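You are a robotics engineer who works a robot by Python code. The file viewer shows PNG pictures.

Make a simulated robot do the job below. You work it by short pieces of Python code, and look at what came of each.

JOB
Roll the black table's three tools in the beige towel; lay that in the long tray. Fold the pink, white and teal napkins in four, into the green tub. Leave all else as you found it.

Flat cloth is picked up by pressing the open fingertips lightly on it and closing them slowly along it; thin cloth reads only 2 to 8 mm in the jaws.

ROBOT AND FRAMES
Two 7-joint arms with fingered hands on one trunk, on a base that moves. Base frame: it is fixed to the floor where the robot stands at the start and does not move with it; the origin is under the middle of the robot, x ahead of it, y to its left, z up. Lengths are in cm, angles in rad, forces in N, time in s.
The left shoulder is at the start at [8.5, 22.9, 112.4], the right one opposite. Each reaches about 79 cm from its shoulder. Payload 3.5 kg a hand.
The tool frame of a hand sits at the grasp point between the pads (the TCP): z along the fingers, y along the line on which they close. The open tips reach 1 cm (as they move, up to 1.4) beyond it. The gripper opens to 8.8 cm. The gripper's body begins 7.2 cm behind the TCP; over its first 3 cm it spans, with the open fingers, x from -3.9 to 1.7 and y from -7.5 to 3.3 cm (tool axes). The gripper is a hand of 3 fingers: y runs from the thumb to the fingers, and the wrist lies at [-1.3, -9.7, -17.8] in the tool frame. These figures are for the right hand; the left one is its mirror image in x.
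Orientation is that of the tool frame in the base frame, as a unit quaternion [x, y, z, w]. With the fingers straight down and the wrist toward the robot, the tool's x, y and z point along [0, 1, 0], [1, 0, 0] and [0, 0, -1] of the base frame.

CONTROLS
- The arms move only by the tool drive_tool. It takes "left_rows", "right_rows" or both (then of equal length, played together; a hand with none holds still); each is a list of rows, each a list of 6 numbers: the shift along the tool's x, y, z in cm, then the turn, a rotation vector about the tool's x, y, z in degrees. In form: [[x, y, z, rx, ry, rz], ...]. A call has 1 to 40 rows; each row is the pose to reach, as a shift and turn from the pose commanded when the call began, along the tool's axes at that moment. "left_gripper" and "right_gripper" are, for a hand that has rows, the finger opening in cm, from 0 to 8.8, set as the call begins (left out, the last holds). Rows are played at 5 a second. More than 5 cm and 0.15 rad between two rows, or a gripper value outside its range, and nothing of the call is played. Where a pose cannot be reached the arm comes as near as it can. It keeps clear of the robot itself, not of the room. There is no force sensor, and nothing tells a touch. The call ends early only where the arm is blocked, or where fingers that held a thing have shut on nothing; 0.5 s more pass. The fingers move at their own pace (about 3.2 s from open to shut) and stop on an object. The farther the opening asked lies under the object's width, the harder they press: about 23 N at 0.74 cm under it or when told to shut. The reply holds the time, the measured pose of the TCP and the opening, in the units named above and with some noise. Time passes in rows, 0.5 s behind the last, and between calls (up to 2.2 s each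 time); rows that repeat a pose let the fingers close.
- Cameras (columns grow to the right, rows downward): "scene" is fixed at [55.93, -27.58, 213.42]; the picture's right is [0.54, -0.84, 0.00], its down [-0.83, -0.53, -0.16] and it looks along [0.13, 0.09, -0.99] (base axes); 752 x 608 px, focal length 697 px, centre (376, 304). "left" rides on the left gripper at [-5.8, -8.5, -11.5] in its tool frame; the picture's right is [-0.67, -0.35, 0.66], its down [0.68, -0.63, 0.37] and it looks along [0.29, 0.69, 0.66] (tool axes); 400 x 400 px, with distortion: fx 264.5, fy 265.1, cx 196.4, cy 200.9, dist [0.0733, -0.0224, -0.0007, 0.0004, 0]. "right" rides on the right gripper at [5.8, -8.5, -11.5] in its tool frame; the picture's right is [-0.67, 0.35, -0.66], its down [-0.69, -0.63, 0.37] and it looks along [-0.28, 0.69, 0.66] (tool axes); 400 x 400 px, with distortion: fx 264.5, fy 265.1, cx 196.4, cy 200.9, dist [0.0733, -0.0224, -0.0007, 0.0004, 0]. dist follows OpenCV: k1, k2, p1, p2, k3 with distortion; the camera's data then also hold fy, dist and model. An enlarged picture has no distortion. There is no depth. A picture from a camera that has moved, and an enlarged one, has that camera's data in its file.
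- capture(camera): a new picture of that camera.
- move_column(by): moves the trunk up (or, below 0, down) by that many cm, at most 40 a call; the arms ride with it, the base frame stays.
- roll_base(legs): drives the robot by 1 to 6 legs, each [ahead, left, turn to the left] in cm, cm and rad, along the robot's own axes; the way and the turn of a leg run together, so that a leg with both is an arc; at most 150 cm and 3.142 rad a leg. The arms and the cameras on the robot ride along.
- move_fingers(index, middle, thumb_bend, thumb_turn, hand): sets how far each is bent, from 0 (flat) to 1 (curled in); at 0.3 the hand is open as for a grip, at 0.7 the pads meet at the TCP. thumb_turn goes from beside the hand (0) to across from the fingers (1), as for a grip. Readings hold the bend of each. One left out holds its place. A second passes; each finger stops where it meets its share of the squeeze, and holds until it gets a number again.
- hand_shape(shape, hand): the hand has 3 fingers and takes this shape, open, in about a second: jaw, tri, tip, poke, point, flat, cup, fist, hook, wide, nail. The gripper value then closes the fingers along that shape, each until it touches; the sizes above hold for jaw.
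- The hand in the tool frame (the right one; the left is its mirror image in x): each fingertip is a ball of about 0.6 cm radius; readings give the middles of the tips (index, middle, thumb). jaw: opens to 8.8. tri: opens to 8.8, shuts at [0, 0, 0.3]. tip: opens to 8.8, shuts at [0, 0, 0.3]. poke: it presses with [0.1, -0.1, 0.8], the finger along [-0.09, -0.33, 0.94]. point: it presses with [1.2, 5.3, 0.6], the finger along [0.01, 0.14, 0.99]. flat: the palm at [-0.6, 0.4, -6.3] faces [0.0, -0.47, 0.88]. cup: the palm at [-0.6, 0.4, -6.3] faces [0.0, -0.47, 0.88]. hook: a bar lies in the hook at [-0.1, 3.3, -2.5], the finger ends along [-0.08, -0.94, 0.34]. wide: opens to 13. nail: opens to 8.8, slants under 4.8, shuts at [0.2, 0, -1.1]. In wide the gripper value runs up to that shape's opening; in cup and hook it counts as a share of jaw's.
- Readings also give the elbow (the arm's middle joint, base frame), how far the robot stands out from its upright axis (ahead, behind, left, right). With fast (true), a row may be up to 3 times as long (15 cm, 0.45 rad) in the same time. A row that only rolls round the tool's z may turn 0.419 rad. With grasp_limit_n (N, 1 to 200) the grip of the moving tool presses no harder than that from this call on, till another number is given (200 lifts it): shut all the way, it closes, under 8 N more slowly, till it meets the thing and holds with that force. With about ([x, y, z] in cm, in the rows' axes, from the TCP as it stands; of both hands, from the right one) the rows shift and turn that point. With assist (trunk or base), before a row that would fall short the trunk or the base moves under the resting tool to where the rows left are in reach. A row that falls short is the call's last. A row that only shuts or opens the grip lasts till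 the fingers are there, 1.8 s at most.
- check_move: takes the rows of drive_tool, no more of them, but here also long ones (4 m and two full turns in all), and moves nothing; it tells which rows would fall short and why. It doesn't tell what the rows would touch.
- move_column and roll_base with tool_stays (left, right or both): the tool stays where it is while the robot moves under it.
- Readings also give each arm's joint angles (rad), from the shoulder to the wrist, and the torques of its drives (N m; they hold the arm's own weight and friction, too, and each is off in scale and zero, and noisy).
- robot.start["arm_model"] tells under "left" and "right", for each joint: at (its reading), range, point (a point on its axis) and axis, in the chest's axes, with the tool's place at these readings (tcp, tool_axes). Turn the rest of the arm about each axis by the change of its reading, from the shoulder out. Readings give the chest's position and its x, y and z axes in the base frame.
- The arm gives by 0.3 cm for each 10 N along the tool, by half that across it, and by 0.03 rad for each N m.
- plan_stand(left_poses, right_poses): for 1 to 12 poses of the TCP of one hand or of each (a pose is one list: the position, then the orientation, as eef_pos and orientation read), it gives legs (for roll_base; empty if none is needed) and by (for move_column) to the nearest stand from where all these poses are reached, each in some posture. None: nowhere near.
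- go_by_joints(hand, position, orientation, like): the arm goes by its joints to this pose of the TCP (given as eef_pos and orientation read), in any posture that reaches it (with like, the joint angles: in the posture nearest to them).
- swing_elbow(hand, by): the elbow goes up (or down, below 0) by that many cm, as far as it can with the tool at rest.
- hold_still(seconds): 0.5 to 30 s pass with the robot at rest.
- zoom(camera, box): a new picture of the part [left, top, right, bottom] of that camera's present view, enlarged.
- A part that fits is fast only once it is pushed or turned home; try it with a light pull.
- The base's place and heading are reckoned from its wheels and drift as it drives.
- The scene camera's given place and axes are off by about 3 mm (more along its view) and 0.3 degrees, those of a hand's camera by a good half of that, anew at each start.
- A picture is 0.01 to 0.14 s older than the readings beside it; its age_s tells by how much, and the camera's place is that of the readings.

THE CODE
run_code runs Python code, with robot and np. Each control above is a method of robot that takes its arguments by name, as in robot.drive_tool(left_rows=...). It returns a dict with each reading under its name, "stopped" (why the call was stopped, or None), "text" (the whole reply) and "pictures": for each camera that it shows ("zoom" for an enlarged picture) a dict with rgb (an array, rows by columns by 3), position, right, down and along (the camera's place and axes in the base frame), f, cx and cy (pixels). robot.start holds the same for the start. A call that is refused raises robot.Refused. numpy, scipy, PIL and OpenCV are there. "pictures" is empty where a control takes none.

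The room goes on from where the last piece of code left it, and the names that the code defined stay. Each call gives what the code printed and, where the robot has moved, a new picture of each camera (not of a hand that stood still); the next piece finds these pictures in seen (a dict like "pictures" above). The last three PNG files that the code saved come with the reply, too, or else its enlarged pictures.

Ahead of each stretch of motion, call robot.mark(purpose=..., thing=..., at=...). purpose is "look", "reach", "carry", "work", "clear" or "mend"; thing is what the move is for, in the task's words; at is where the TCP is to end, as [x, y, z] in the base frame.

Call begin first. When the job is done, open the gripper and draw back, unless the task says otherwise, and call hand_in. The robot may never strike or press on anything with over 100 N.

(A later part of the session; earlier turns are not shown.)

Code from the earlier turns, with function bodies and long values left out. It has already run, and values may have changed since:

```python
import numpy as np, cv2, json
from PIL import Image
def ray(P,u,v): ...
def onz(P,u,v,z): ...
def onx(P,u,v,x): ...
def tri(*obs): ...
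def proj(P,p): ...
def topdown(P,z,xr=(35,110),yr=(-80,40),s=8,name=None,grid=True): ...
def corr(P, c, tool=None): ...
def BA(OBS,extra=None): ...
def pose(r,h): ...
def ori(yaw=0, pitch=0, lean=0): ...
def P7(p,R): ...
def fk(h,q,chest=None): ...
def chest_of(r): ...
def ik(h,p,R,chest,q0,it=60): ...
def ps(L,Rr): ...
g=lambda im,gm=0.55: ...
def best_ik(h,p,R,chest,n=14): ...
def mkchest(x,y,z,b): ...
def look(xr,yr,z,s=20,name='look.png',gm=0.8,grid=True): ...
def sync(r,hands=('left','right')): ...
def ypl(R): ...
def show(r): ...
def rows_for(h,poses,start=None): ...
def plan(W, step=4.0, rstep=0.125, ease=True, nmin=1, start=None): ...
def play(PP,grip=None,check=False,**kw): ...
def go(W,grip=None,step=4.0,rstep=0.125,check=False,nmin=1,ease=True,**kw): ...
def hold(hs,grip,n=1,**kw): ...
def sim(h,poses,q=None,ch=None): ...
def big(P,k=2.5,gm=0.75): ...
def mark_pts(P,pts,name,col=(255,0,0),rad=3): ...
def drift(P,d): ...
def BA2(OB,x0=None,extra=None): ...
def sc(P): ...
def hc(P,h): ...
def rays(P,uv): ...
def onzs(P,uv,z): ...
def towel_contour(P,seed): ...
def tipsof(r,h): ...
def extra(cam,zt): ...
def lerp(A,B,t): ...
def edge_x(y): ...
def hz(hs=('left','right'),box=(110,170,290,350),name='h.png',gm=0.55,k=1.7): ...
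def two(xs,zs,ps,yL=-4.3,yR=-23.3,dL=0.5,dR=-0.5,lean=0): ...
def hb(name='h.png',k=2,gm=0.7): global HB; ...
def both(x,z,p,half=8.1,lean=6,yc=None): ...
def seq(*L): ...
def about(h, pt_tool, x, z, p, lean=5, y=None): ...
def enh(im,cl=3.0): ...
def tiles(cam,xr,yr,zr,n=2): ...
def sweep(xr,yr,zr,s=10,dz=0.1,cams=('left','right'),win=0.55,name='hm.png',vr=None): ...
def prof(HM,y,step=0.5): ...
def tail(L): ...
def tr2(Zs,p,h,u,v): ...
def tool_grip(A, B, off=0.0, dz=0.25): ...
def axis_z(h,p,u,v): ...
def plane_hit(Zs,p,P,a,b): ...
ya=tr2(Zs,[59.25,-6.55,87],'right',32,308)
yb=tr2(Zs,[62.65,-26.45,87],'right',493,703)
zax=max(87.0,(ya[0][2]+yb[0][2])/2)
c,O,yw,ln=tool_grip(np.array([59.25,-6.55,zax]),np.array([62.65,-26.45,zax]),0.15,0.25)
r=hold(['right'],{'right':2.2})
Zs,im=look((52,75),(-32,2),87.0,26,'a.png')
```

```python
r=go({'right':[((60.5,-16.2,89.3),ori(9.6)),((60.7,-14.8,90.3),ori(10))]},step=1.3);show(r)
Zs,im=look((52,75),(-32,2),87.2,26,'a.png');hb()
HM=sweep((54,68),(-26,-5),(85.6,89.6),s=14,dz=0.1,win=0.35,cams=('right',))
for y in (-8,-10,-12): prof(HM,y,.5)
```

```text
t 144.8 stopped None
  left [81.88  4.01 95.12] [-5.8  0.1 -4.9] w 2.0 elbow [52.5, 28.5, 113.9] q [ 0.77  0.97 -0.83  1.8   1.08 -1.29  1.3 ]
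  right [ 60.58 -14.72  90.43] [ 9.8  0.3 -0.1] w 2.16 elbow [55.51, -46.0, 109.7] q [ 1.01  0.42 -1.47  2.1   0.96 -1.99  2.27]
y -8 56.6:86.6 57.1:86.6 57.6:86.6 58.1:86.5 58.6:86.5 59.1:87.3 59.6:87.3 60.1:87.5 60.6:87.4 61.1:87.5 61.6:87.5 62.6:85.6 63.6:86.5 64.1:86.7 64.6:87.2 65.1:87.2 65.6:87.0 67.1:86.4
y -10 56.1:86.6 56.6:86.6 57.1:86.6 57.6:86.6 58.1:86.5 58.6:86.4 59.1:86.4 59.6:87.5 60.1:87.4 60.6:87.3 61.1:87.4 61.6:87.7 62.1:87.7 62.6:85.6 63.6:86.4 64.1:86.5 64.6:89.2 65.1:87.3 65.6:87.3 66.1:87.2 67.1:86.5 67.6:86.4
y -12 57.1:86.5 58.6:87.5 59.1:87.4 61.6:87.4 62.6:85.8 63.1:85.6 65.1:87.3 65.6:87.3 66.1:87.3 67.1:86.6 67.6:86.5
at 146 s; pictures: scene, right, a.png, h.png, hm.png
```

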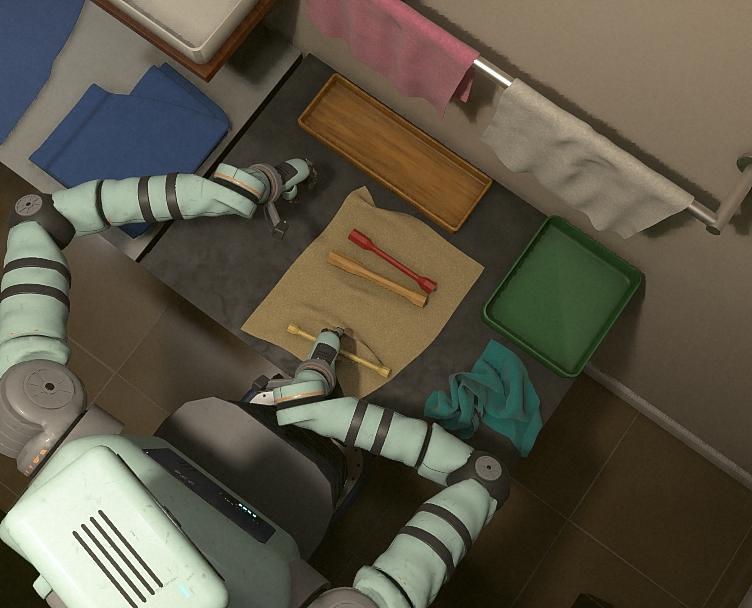

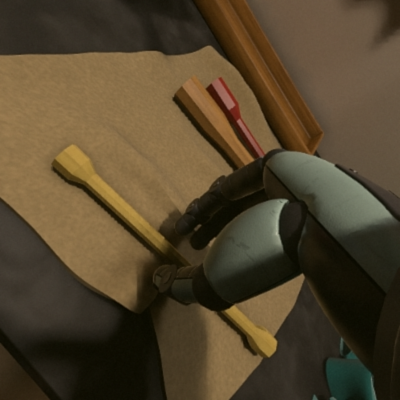

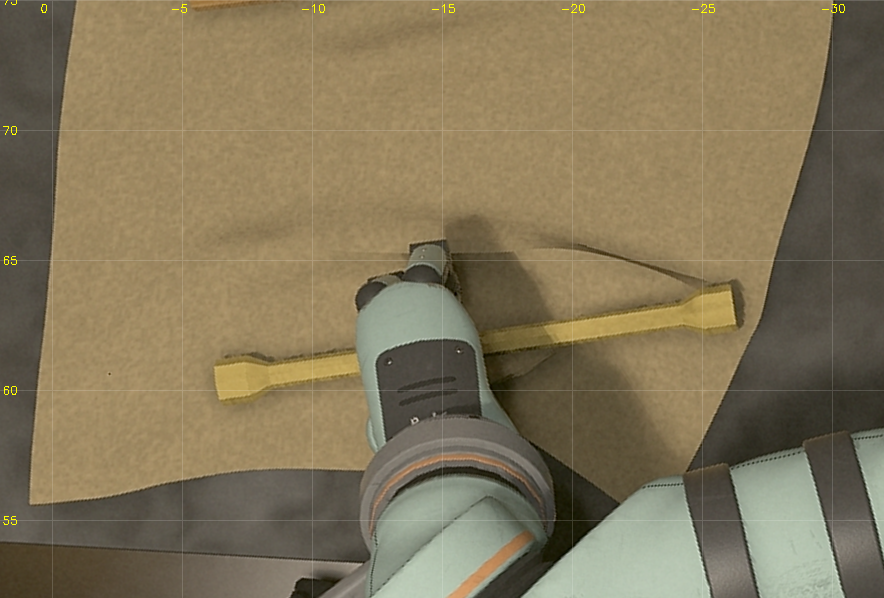

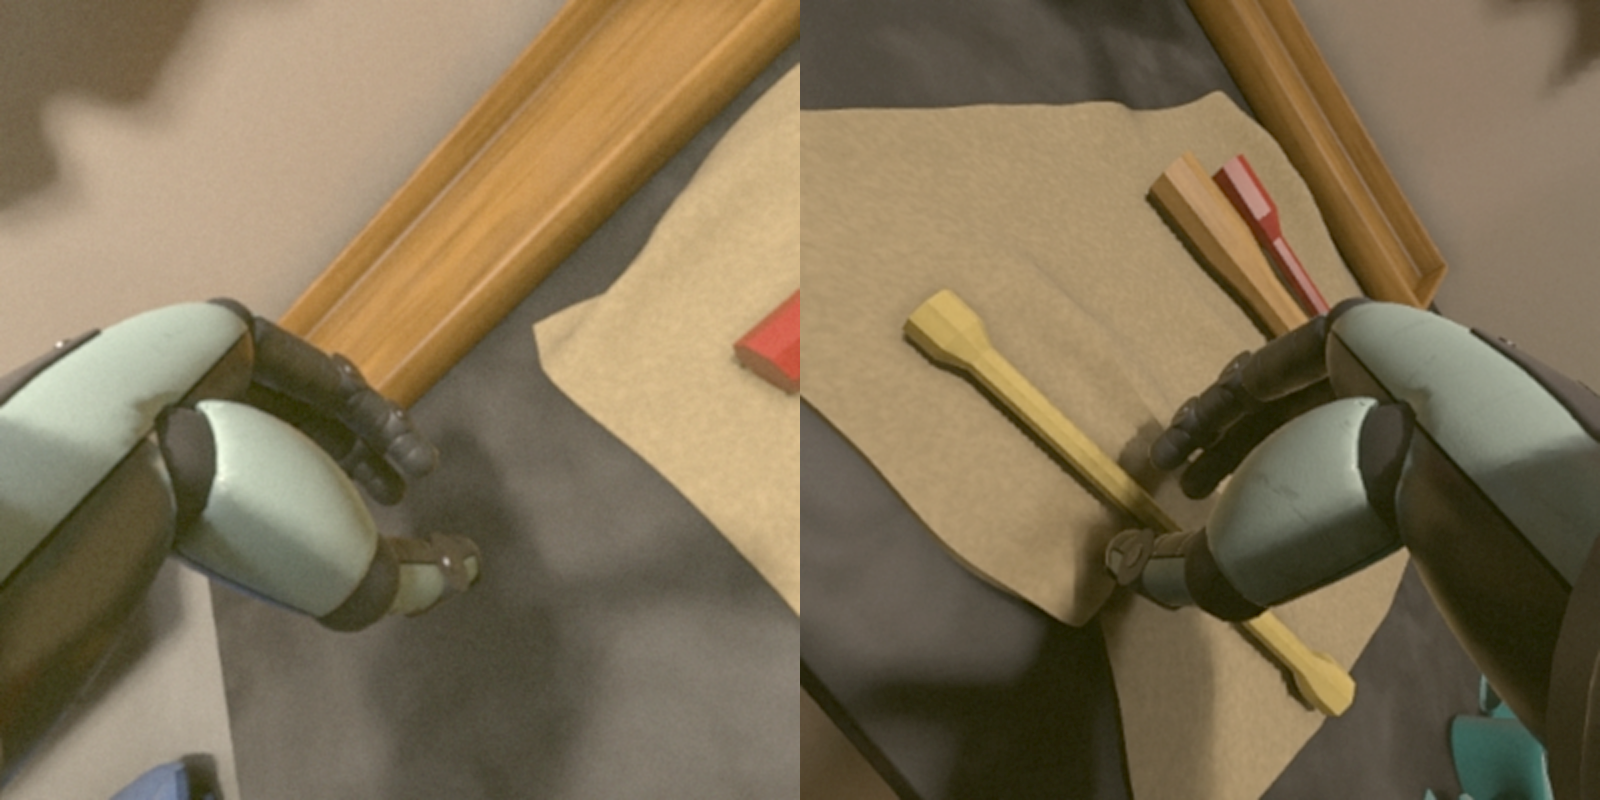

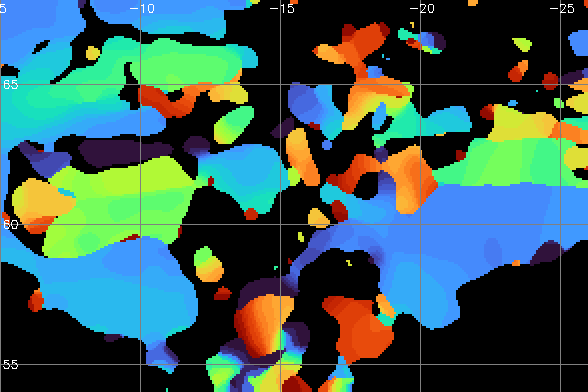

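```python
print(plane_hit(Zs,[61.1,-11.5,87.2],HB['right'],(190,377),(345,510)))
robot.mark(purpose='mend',thing='yellow tool: pinch it again clear of the pleat',at=[61.65,-14.5,87.45])
r=go({'right':[((61.62,-14.5,89.2),ori(8.6)),((61.65,-14.5,87.42),ori(8.6))]},grip={'right':1.75},step=1.0)
r=hold(['right'],{'right':0.5});show(r);print(r['right_fingertips'])
robot.mark(purpose='carry',thing='yellow tool to the other two on the towel',at=[79.5,-13.8,88.8])
r=go({'right':[((61.9,-14.5,89),ori(8.6)),((63,-14.4,90.5),ori(8))]},step=1.3);show(r);print(r['right_fingertips'])
```

```text
[ 61.079 -11.562  87.695]
t 148.3 stopped None
  left [81.88  4.01 95.12] [-5.8  0.1 -4.9] w 2.0 elbow [52.5, 28.5, 113.9] q [ 0.77  0.97 -0.83  1.8   1.08 -1.29  1.3 ]
  right [ 61.55 -14.45  87.55] [8.8 0.  0. ] w 0.67 elbow [55.2, -45.6, 109.1] q [ 0.99  0.4  -1.52  2.    0.86 -1.88  2.24]
[[0.48, 0.51, 0.16], [-0.93, 0.64, 0.22], [0.0, -0.47, 0.02]]
t 149.8 stopped None
  left [81.88  4.01 95.12] [-5.8  0.1 -4.9] w 2.0 elbow [52.5, 28.5, 113.9] q [ 0.77  0.97 -0.83  1.8   1.08 -1.29  1.3 ]
  right [ 62.92 -14.39  90.64] [8.3 0.  0. ] w 0.57 elbow [56.0, -45.7, 110.4] q [ 1.03  0.42 -1.44  2.03  0.96 -1.93  2.23]
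[[0.46, 0.71, 0.32], [-0.98, 0.79, 0.29], [-0.07, -0.71, 0.26]]
at 150 s; pictures: scene, right
```

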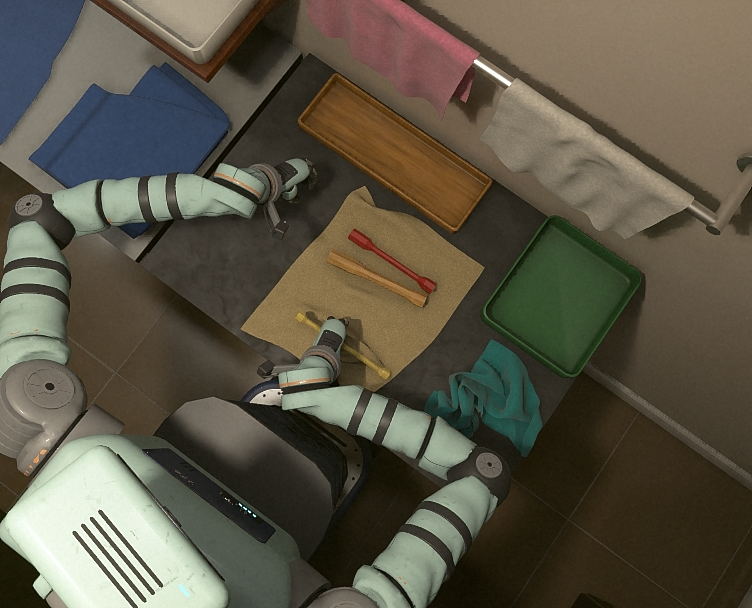

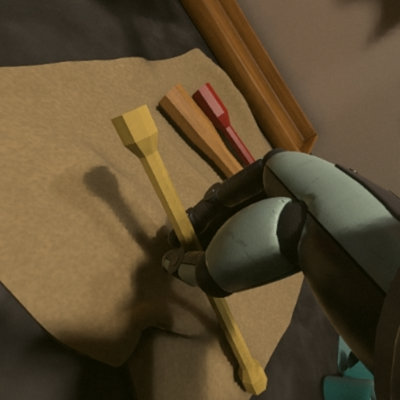

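```python
robot.mark(purpose='mend',thing='yellow tool: set it down to pinch its middle',at=[63,-14.4,87.6])
r=go({'right':[((63.0,-14.4,87.6),ori(6))]},step=1.2)
r=hold(['right'],{'right':2.2})
r=go({'right':[((63.0,-14.6,88.8),ori(6)),((63.0,-16.2,89.6),ori(5))]},step=1.2);show(r)
Zs,im=look((52,75),(-32,2),87.2,26,'a.png');hb()
```

```text
t 153.2 stopped None
  left [81.87  3.99 95.12] [-5.8  0.1 -4.9] w 2.0 elbow [52.5, 28.5, 113.9] q [ 0.77  0.97 -0.84  1.79  1.08 -1.28  1.3 ]
  right [ 62.87 -16.17  89.73] [ 5.1  0.3 -0.1] w 2.23 elbow [55.3, -46.9, 109.9] q [ 1.    0.45 -1.45  2.04  0.95 -1.95  2.27]
at 153 s; pictures: scene, right, a.png, h.png
```

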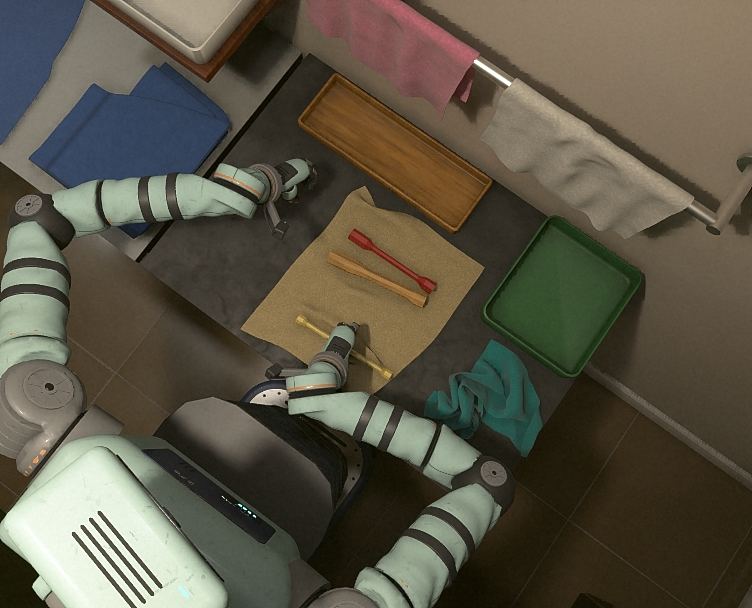

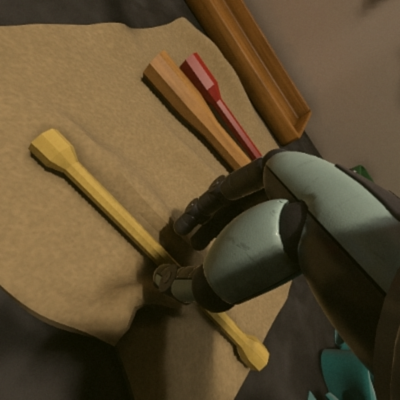

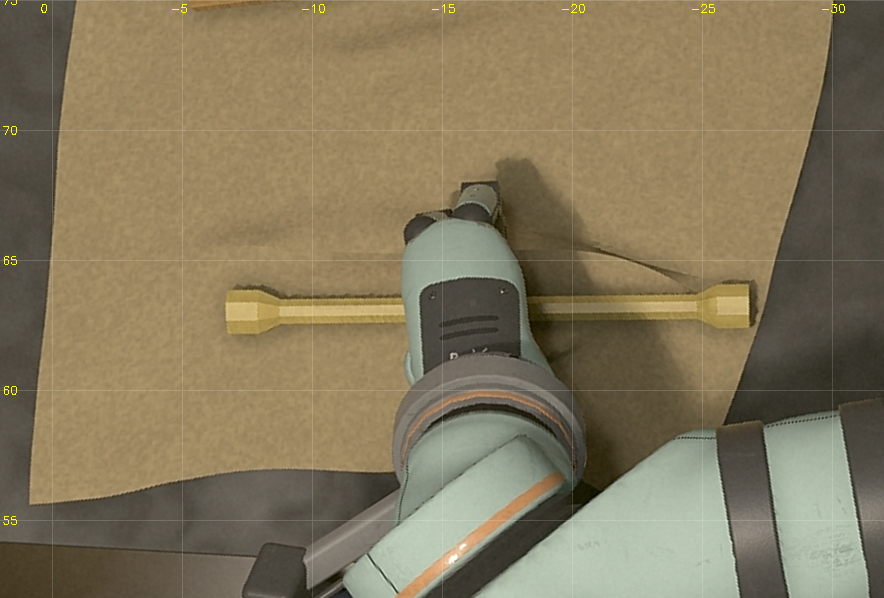

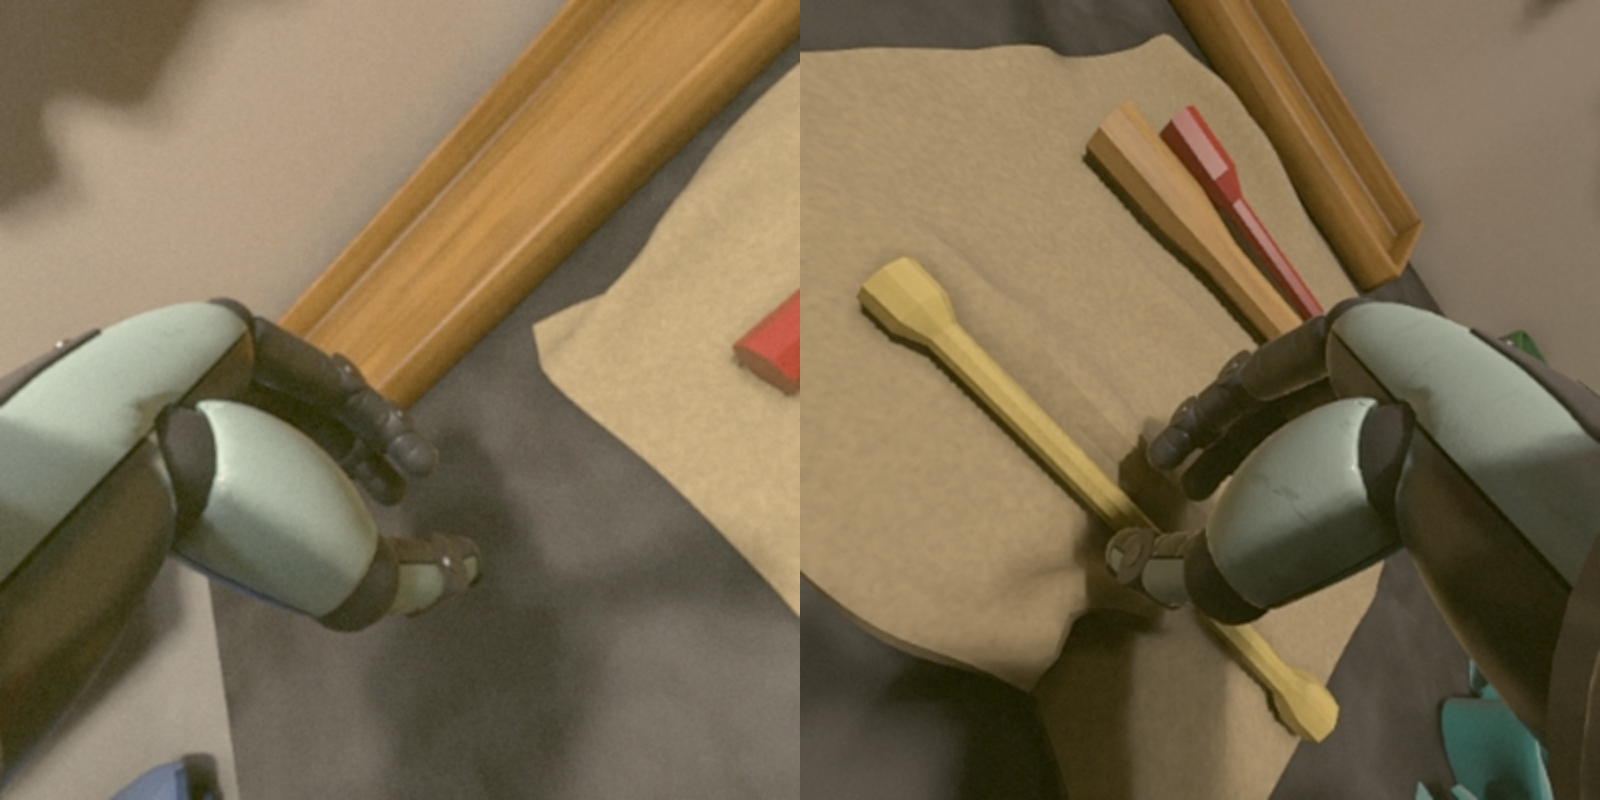

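```python
Zr=[hc(robot.zoom(camera='right',box=b)['pictures']['zoom'],'right') for b in ([20,120,190,290],[180,280,290,390])]
def ymask(im):
    f=cv2.GaussianBlur(im,(0,0),1.5).astype(float)+1;return (f[...,2]/f[...,0])
out=[]
for z in (87.0,87.3,87.6,87.9):
    row=[]
    for y0,Z in ((-11.5,Zr[0]),(-23,Zr[1])):
        cs=[]
        for P in (Zs,Z):
            im=topdown(P,z,(61.5,65),(y0-.8,y0+.8),60,grid=False);q=ymask(im).mean(1);th=(q.min()+np.median(np.r_[q[:20],q[-20:]]))/2
            i=np.nonzero(q<th)[0];cs.append((65-(i.min()+i.max())/2/60,(i.max()-i.min())/60))
        row.append(np.round(cs,2).tolist())
    print(z,row)
Image.fromarray(np.hstack([topdown(P,87.3,(60,66),(-27,-6),36) for P in (Zs,)]+[topdown(HB['right'],87.3,(60,66),(-27,-6),36)])).save('a.png')
```

```text
87.0 [[[63.11, 1.08], [62.66, 0.45]], [[63.21, 1.08], [62.83, 0.4]]]
87.3 [[[63.09, 1.08], [62.48, 0.45]], [[63.19, 1.08], [62.65, 0.4]]]
87.6 [[[63.07, 1.07], [62.3, 0.43]], [[63.18, 1.08], [62.48, 0.38]]]
87.9 [[[63.05, 1.07], [62.12, 0.43]], [[63.16, 1.08], [62.28, 0.37]]]
at 153 s; pictures: a.png
```

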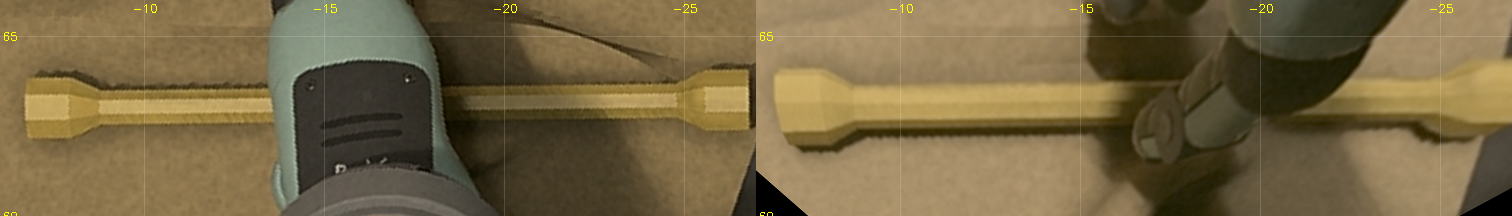

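```python
r=go({'right':[((63.2,-16.5,89.0),ori(1.5)),((63.25,-16.62,87.47),ori(0.7))]},grip={'right':1.8},step=1.0,rstep=.05)
r=hold(['right'],{'right':0.6});show(r);print(r['right_fingertips'])
robot.mark(purpose='carry',thing='yellow tool to the other two on the towel',at=[79.5,-15.4,88.8])
r=go({'right':[((63.5,-16.6,89),ori(0.7)),((65,-16.4,90.5),ori(0.7))]},step=1.3);show(r);print(r['right_fingertips'])
```

```text
t 155.4 stopped None
  left [81.88  4.01 95.12] [-5.8  0.1 -4.9] w 2.0 elbow [52.5, 28.5, 113.9] q [ 0.77  0.97 -0.84  1.8   1.08 -1.29  1.3 ]
  right [ 63.15 -16.55  87.62] [ 1.   0.1 -0.1] w 1.1 elbow [54.7, -46.6, 108.9] q [ 0.97  0.43 -1.48  1.99  0.91 -1.95  2.33]
[[0.46, 0.96, 0.31], [-0.87, 1.07, 0.28], [0.01, -0.82, 0.08]]
t 156.8 stopped None
  left [81.88  4.01 95.12] [-5.8  0.1 -4.9] w 2.0 elbow [52.5, 28.5, 113.9] q [ 0.77  0.97 -0.84  1.8   1.08 -1.29  1.3 ]
  right [ 64.88 -16.36  90.61] [ 1.   0.1 -0.1] w 1.08 elbow [55.7, -46.5, 110.3] q [ 1.01  0.44 -1.4   2.    1.   -1.98  2.3 ]
[[0.46, 0.96, 0.31], [-0.87, 1.07, 0.28], [-0.03, -0.87, 0.14]]
at 157 s; pictures: scene, right
```

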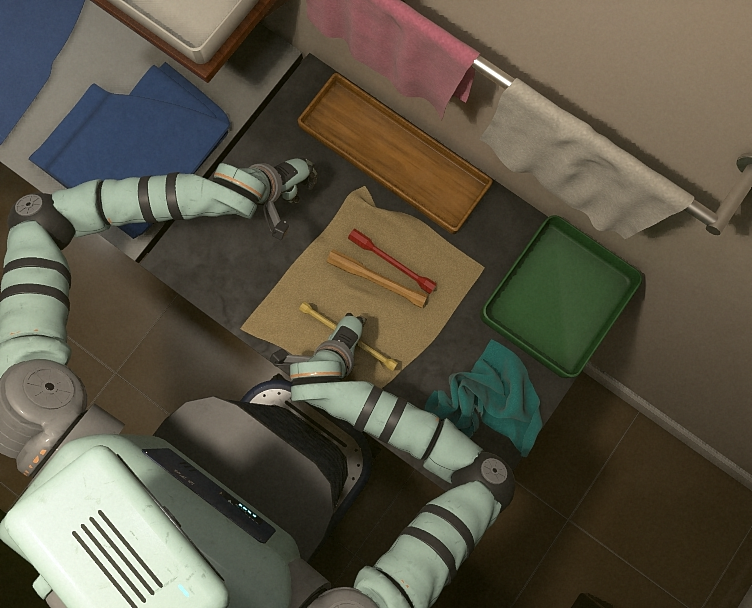

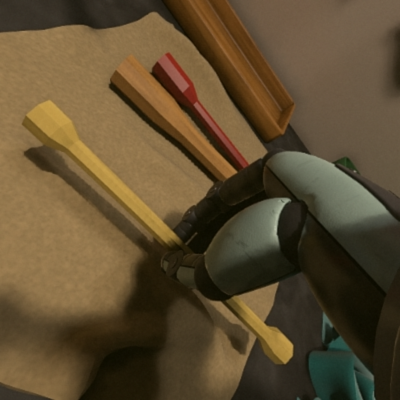

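```python
r=go({'right':[((74,-15.6,91.6),ori(1.3,0,-1)),((79.3,-15.15,90.6),ori(1.6,0,-3)),((79.65,-15.1,88.55),ori(1.6,0,-3.5))]},step=2.0);show(r)
robot.mark(purpose='clear',thing='yellow tool',at=[84,-26,93])
r=hold(['right'],{'right':1.7})
robot.mark(purpose='reach',thing='far edge of the beige towel',at=[87.7,-27,86.7])
W={'right':[((79.7,-15.3,91.6),ori(1)),((83.5,-23,93.5),ori(-2)),((87.6,-27.3,91.5),ori(-3))],'left':[((82.3,3.5,95),ori(-6,0,-4)),((85.5,-1,93.5),ori(-4,0,-2)),((88.3,-5.3,91.5),ori(-3))]}
r=go(W,step=2.6,grip={'left':2.9,'right':2.9});show(r)
Zs,im=look((70,96),(-34,2),87.0,26,'a.png');hb()
```

```text
t 159.0 stopped None
  left [81.87  4.01 95.13] [-5.8  0.1 -4.9] w 2.0 elbow [52.4, 28.5, 113.9] q [ 0.76  0.97 -0.84  1.8   1.08 -1.28  1.3 ]
  right [ 79.55 -15.02  88.67] [ 1.4  0.1 -3.2] w 1.08 elbow [58.2, -41.2, 113.3] q [ 1.16  0.3  -1.35  1.36  0.94 -1.49  1.8 ]
t 163.0 stopped None
  left [88.27 -5.26 91.67] [-2.8 -0.  -0.2] w 2.69 elbow [58.6, 17.4, 111.8] q [ 0.97  0.58 -0.96  1.37  0.93 -1.35  1.36]
  right [ 87.48 -27.18  91.55] [-2.8  0.3 -0. ] w 2.6 elbow [58.0, -48.2, 115.8] q [ 1.17  0.54 -1.25  1.28  1.02 -1.24  1.51]
at 163 s; pictures: scene, right, left, a.png, h.png
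```

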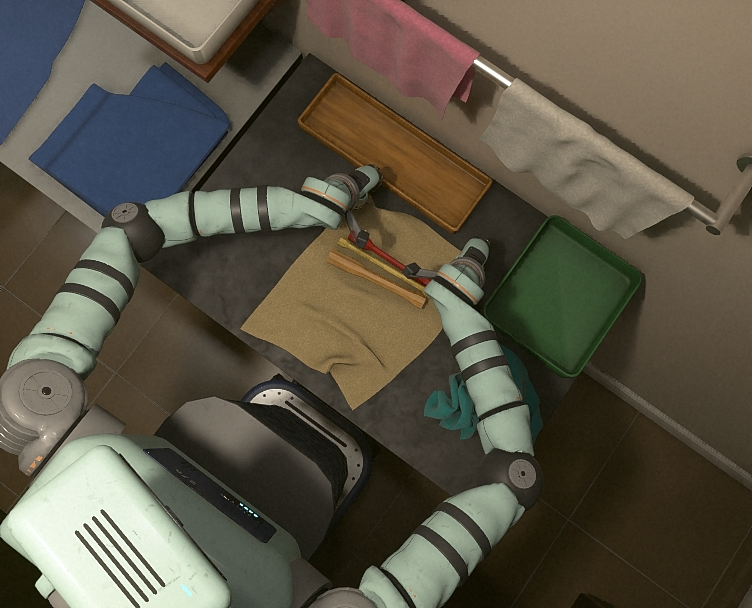

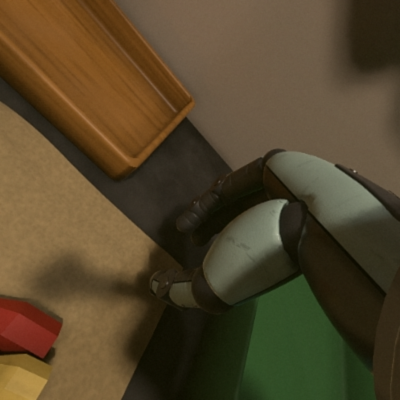

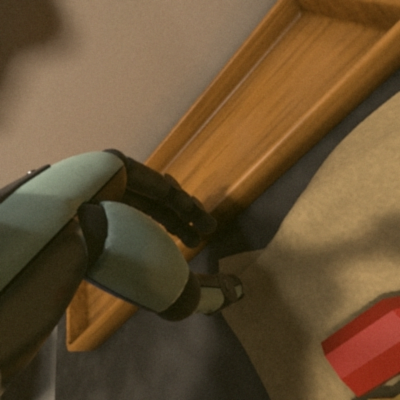

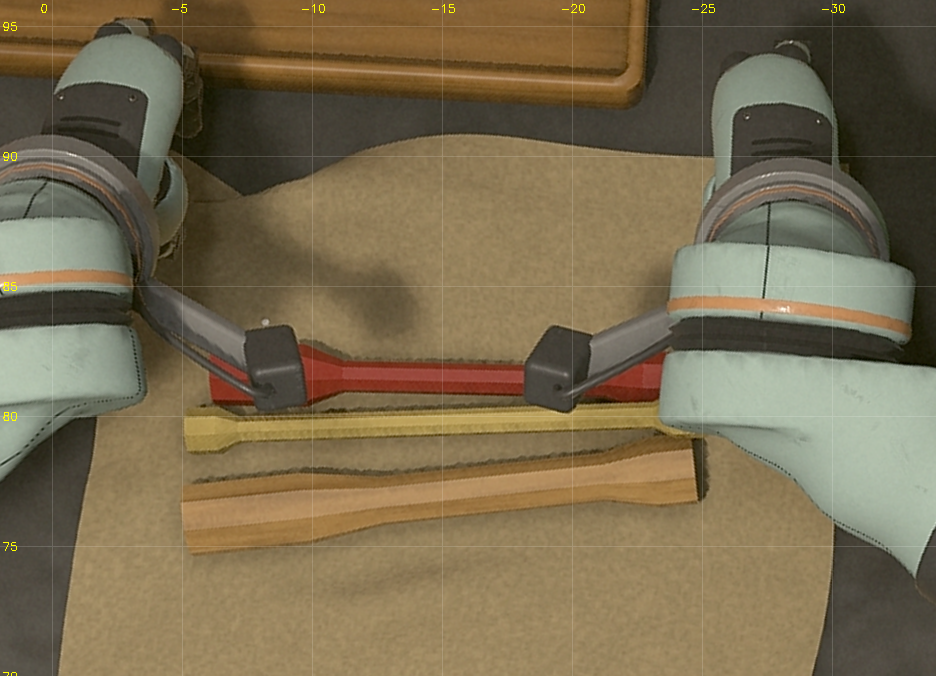

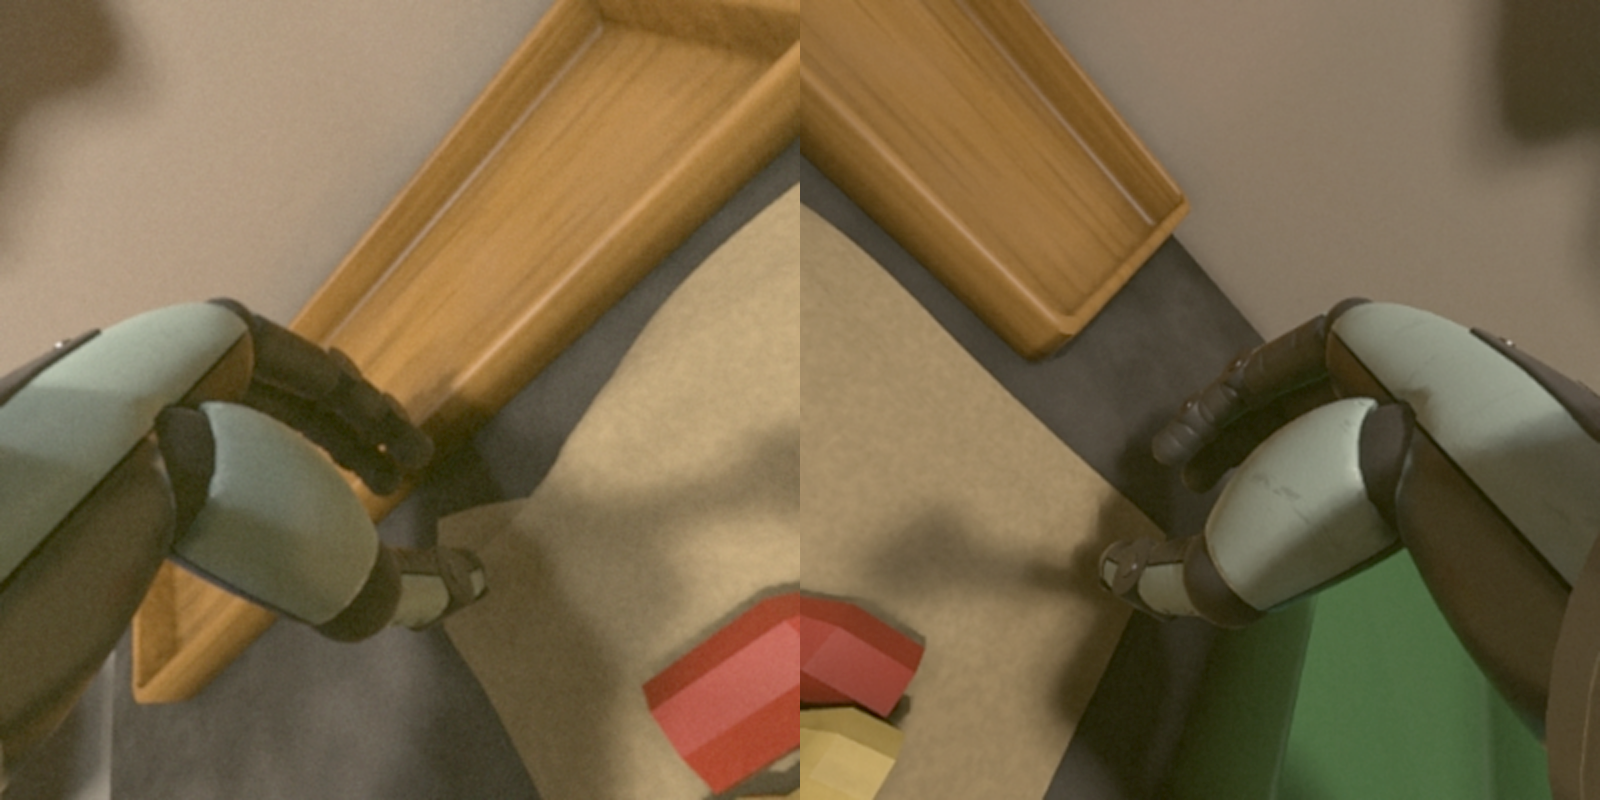

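```python
GL=np.array([88.4,-6.2,86.7]);GR=np.array([88.1,-26.3,86.68]);OL=ori(-2,-1,0);OR=ori(-2,-1,0)
PP=plan({'left':[(GL+[0,0,1.2],OL)],'right':[(GR+[0,0,1.2],OR)]},step=1.6)
for h,G,O in (('left',GL,OL),('right',GR,OR)): PP[h]+=[(G+[0,0,.45],O),(G,O)]
r=play(PP,grasp_limit_n=12);show(r)
r=hold(['left','right'],{'left':0,'right':0});show(r);print(r['left_fingertips'],r['right_fingertips'])
hz(box=(120,170,290,340))
```

```text
t 164.6 stopped None
  left [88.22 -6.1  87.18] [-2.3 -1.1  0.1] w 2.76 elbow [58.1, 15.4, 109.9] q [ 0.93  0.5  -1.    1.24  0.8  -1.22  1.35]
  right [ 87.91 -26.16  87.18] [-1.8 -0.9  0.3] w 2.69 elbow [57.8, -45.8, 113.9] q [ 1.13  0.45 -1.3   1.12  0.91 -1.08  1.47]
t 166.8 stopped None
  left [88.23 -6.05 87.18] [-2.3 -0.9  0.3] w 0.0 elbow [58.1, 15.4, 109.9] q [ 0.93  0.5  -1.    1.24  0.8  -1.22  1.35]
  right [ 87.92 -26.11  87.15] [-1.6 -0.9  0.3] w 0.0 elbow [57.8, -45.8, 113.9] q [ 1.13  0.45 -1.3   1.12  0.91 -1.08  1.47]
[[-0.52, 0.14, 0.33], [0.78, 0.21, 0.4], [0.02, -1.22, 0.25]] [[0.59, 0.01, 0.24], [-1.03, 0.22, 0.24], [-0.07, -1.31, 0.34]]
at 167 s; pictures: scene, right, left, h.png
```

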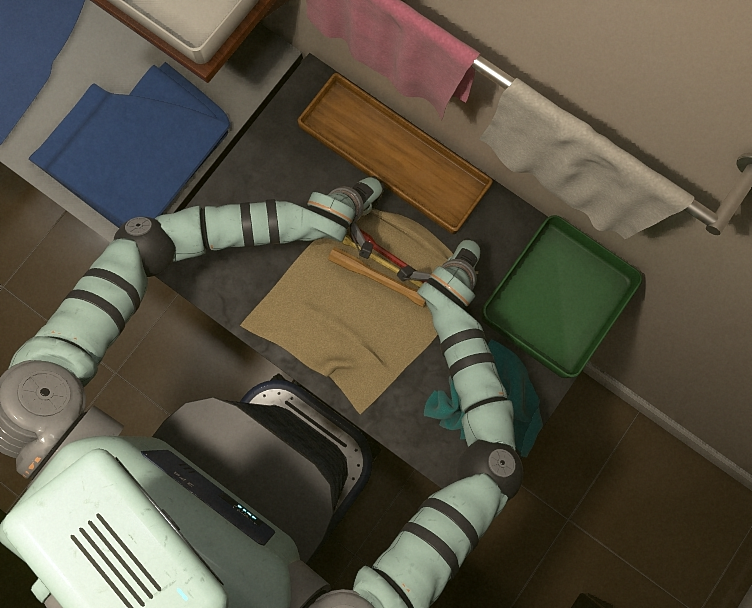

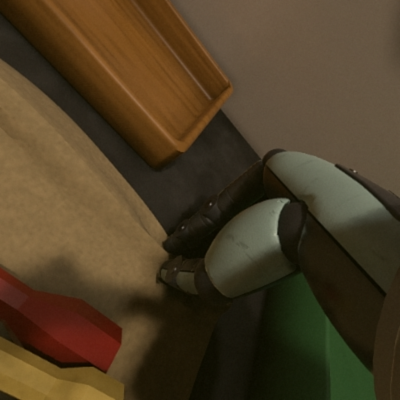

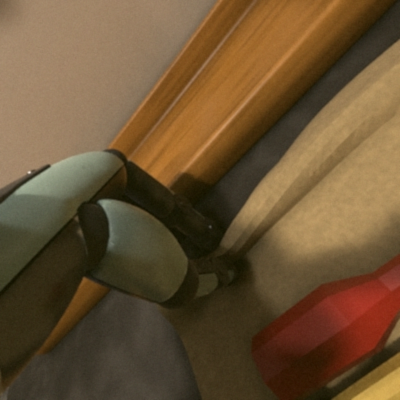

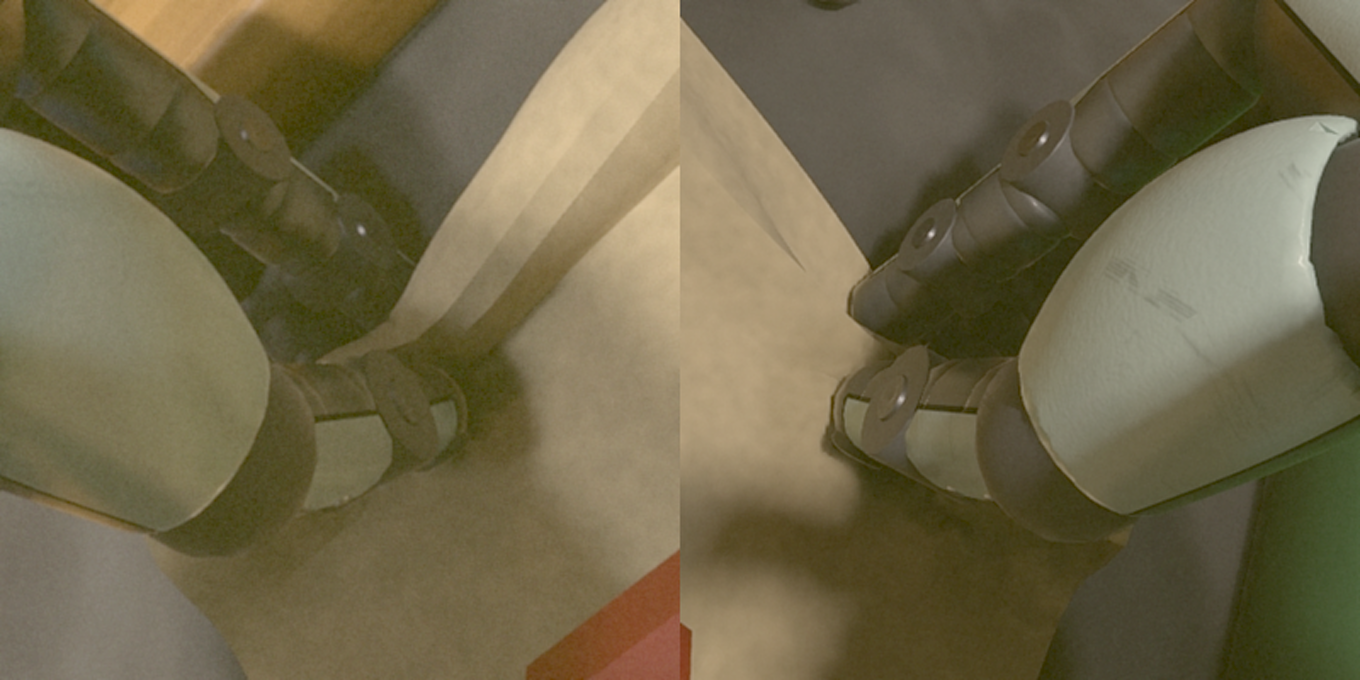

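```python
def far(L):
    W={'left':[],'right':[]}
    for x,z,p,sk in L:
        W['left'].append(((x+sk+0.55,-6.1-0.06*(x-87.5),z),ori(-2.5,p,-1)))
        W['right'].append(((x-sk+0.6,-26.2-0.06*(x-87.5),z),ori(-2.5,p,1)))
    return W
robot.mark(purpose='work',thing='beige towel: fold its far edge over the tools',at=[74.5,-25.4,89.3])
r=go(far([(86.9,88.7,-1,.25),(85.3,90.2,-2,.25),(83,91.6,-4,.25),(79.6,94.6,-8,.3)]),step=1.0);show(r)
Zs,im=look((66,92),(-34,2),87.6,26,'a.png');hb()
```

```text
t 170.0 stopped None
  left [80.34 -5.55 94.76] [-2.2 -7.7 -0.9] w 0.0 elbow [55.0, 21.9, 109.7] q [ 0.8   0.7  -0.93  1.86  0.79 -1.6   1.67]
  right [ 79.78 -25.66  94.66] [-2.4 -7.5  1.1] w 0.0 elbow [55.7, -52.6, 115.2] q [ 1.08  0.68 -1.25  1.78  0.85 -1.52  1.89]
at 170 s; pictures: scene, right, left, a.png, h.png
```

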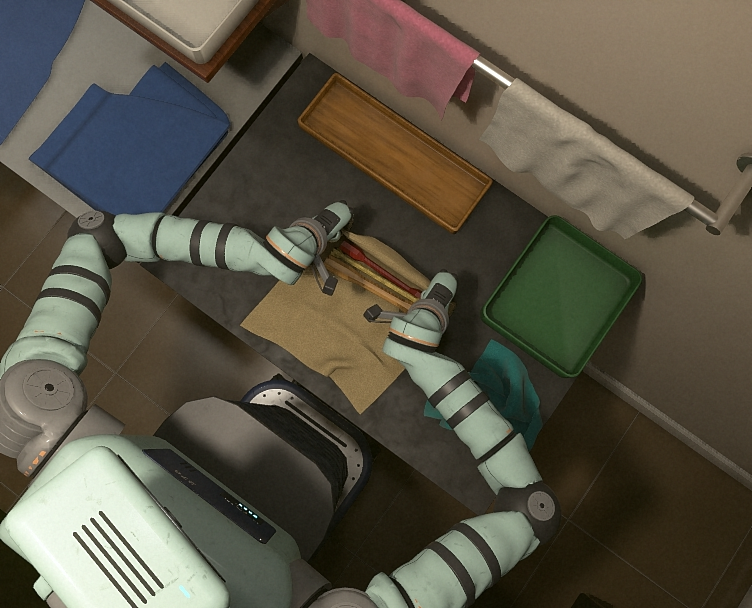

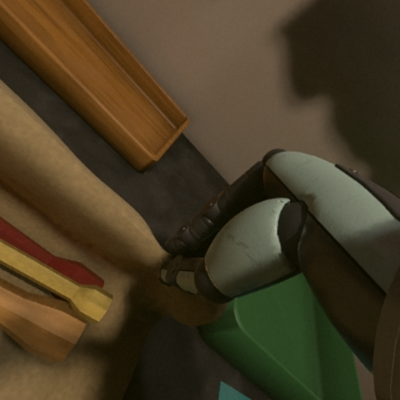

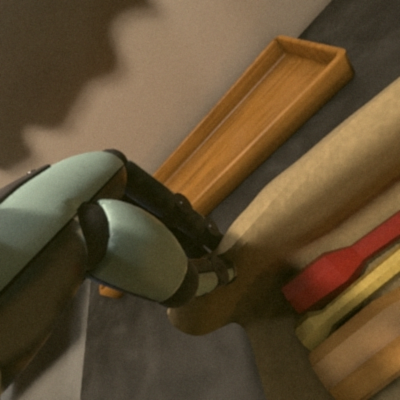

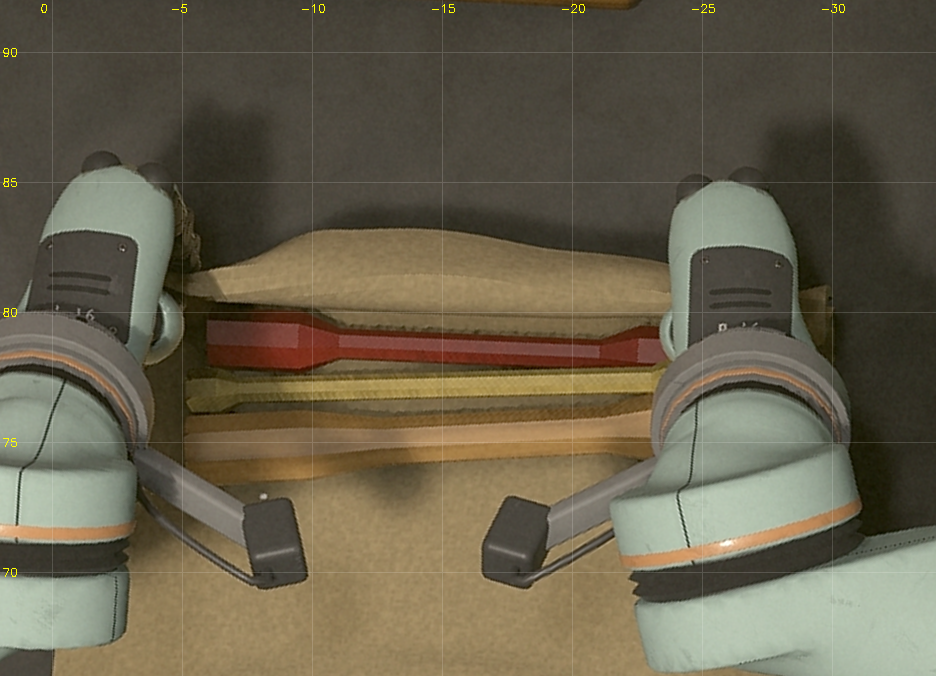

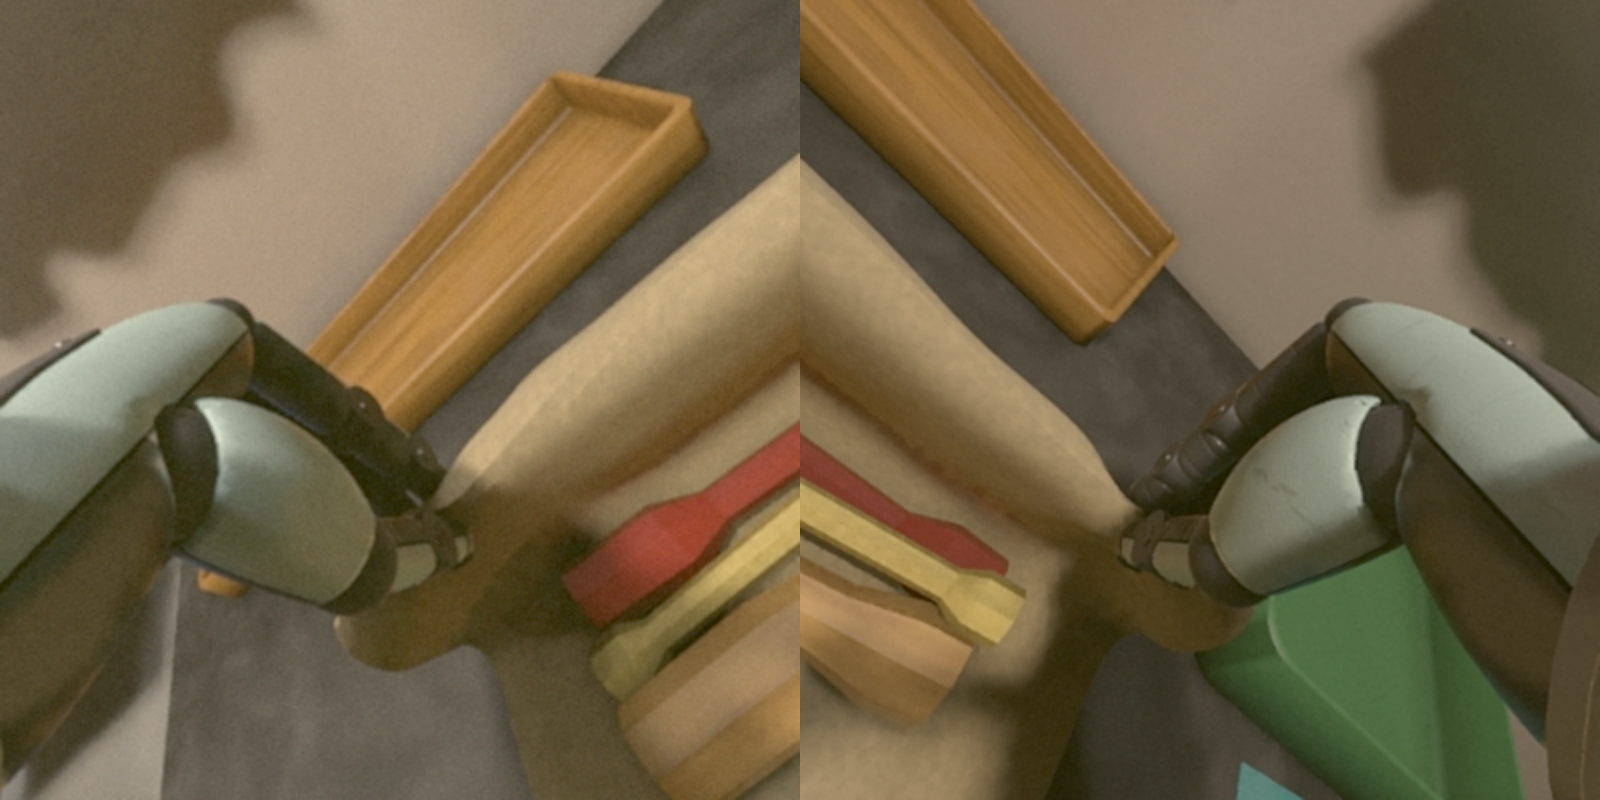

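```python
r=go(far([(77,93.9,-14,.15),(74.9,92.2,-20,-.05),(73.7,90.1,-24,-.2)]),step=1.0,rstep=.07);show(r)
robot.mark(purpose='clear',thing='beige towel: let go of its far edge',at=[68,-25,95])
r=hold(['left','right'],{'left':2.0,'right':2.0})
W={'left':[((73.2,-5.1,92.3),ori(-2.5,-20,-1)),((69,-3.5,96),ori(-2,-8,-2)),((63.5,-2.8,94),ori(-1,0,-1))],'right':[((73.6,-25.3,92.3),ori(-2.5,-20,1)),((69,-25.3,96),ori(-4,-8,2)),((62.5,-24.8,94),ori(-8,0,1))]}
r=go(W,step=2.0,rstep=.09,grip={'left':3,'right':3});show(r)
Zs,im=look((52,88),(-34,4),87.0,22,'a.png');Image.fromarray(enh(im,2)).save('a.png');hb()
```

```text
t 172.8 stopped None
  left [73.92 -5.23 90.34] [ -2.6 -23.8  -0.9] w 0.0 elbow [48.7, 24.2, 105.0] q [ 0.55  0.72 -1.09  2.05  0.17 -1.55  1.89]
  right [ 74.35 -25.27  90.26] [ -2.6 -23.6   1.3] w 0.0 elbow [51.6, -53.5, 109.2] q [ 0.86  0.66 -1.38  1.94  0.32 -1.65  2.17]
t 176.6 stopped None
  left [63.36 -2.75 94.13] [-1.1  0.2 -1.2] w 3.06 elbow [46.7, 26.0, 105.0] q [ 0.46  0.77 -0.87  2.41  0.94 -2.09  1.96]
  right [ 62.35 -24.72  94.09] [-8.   0.2  1.2] w 3.04 elbow [50.6, -53.4, 107.9] q [ 0.79  0.64 -1.18  2.3   1.11 -2.28  2.41]
at 177 s; pictures: scene, right, left, a.png, h.png
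```

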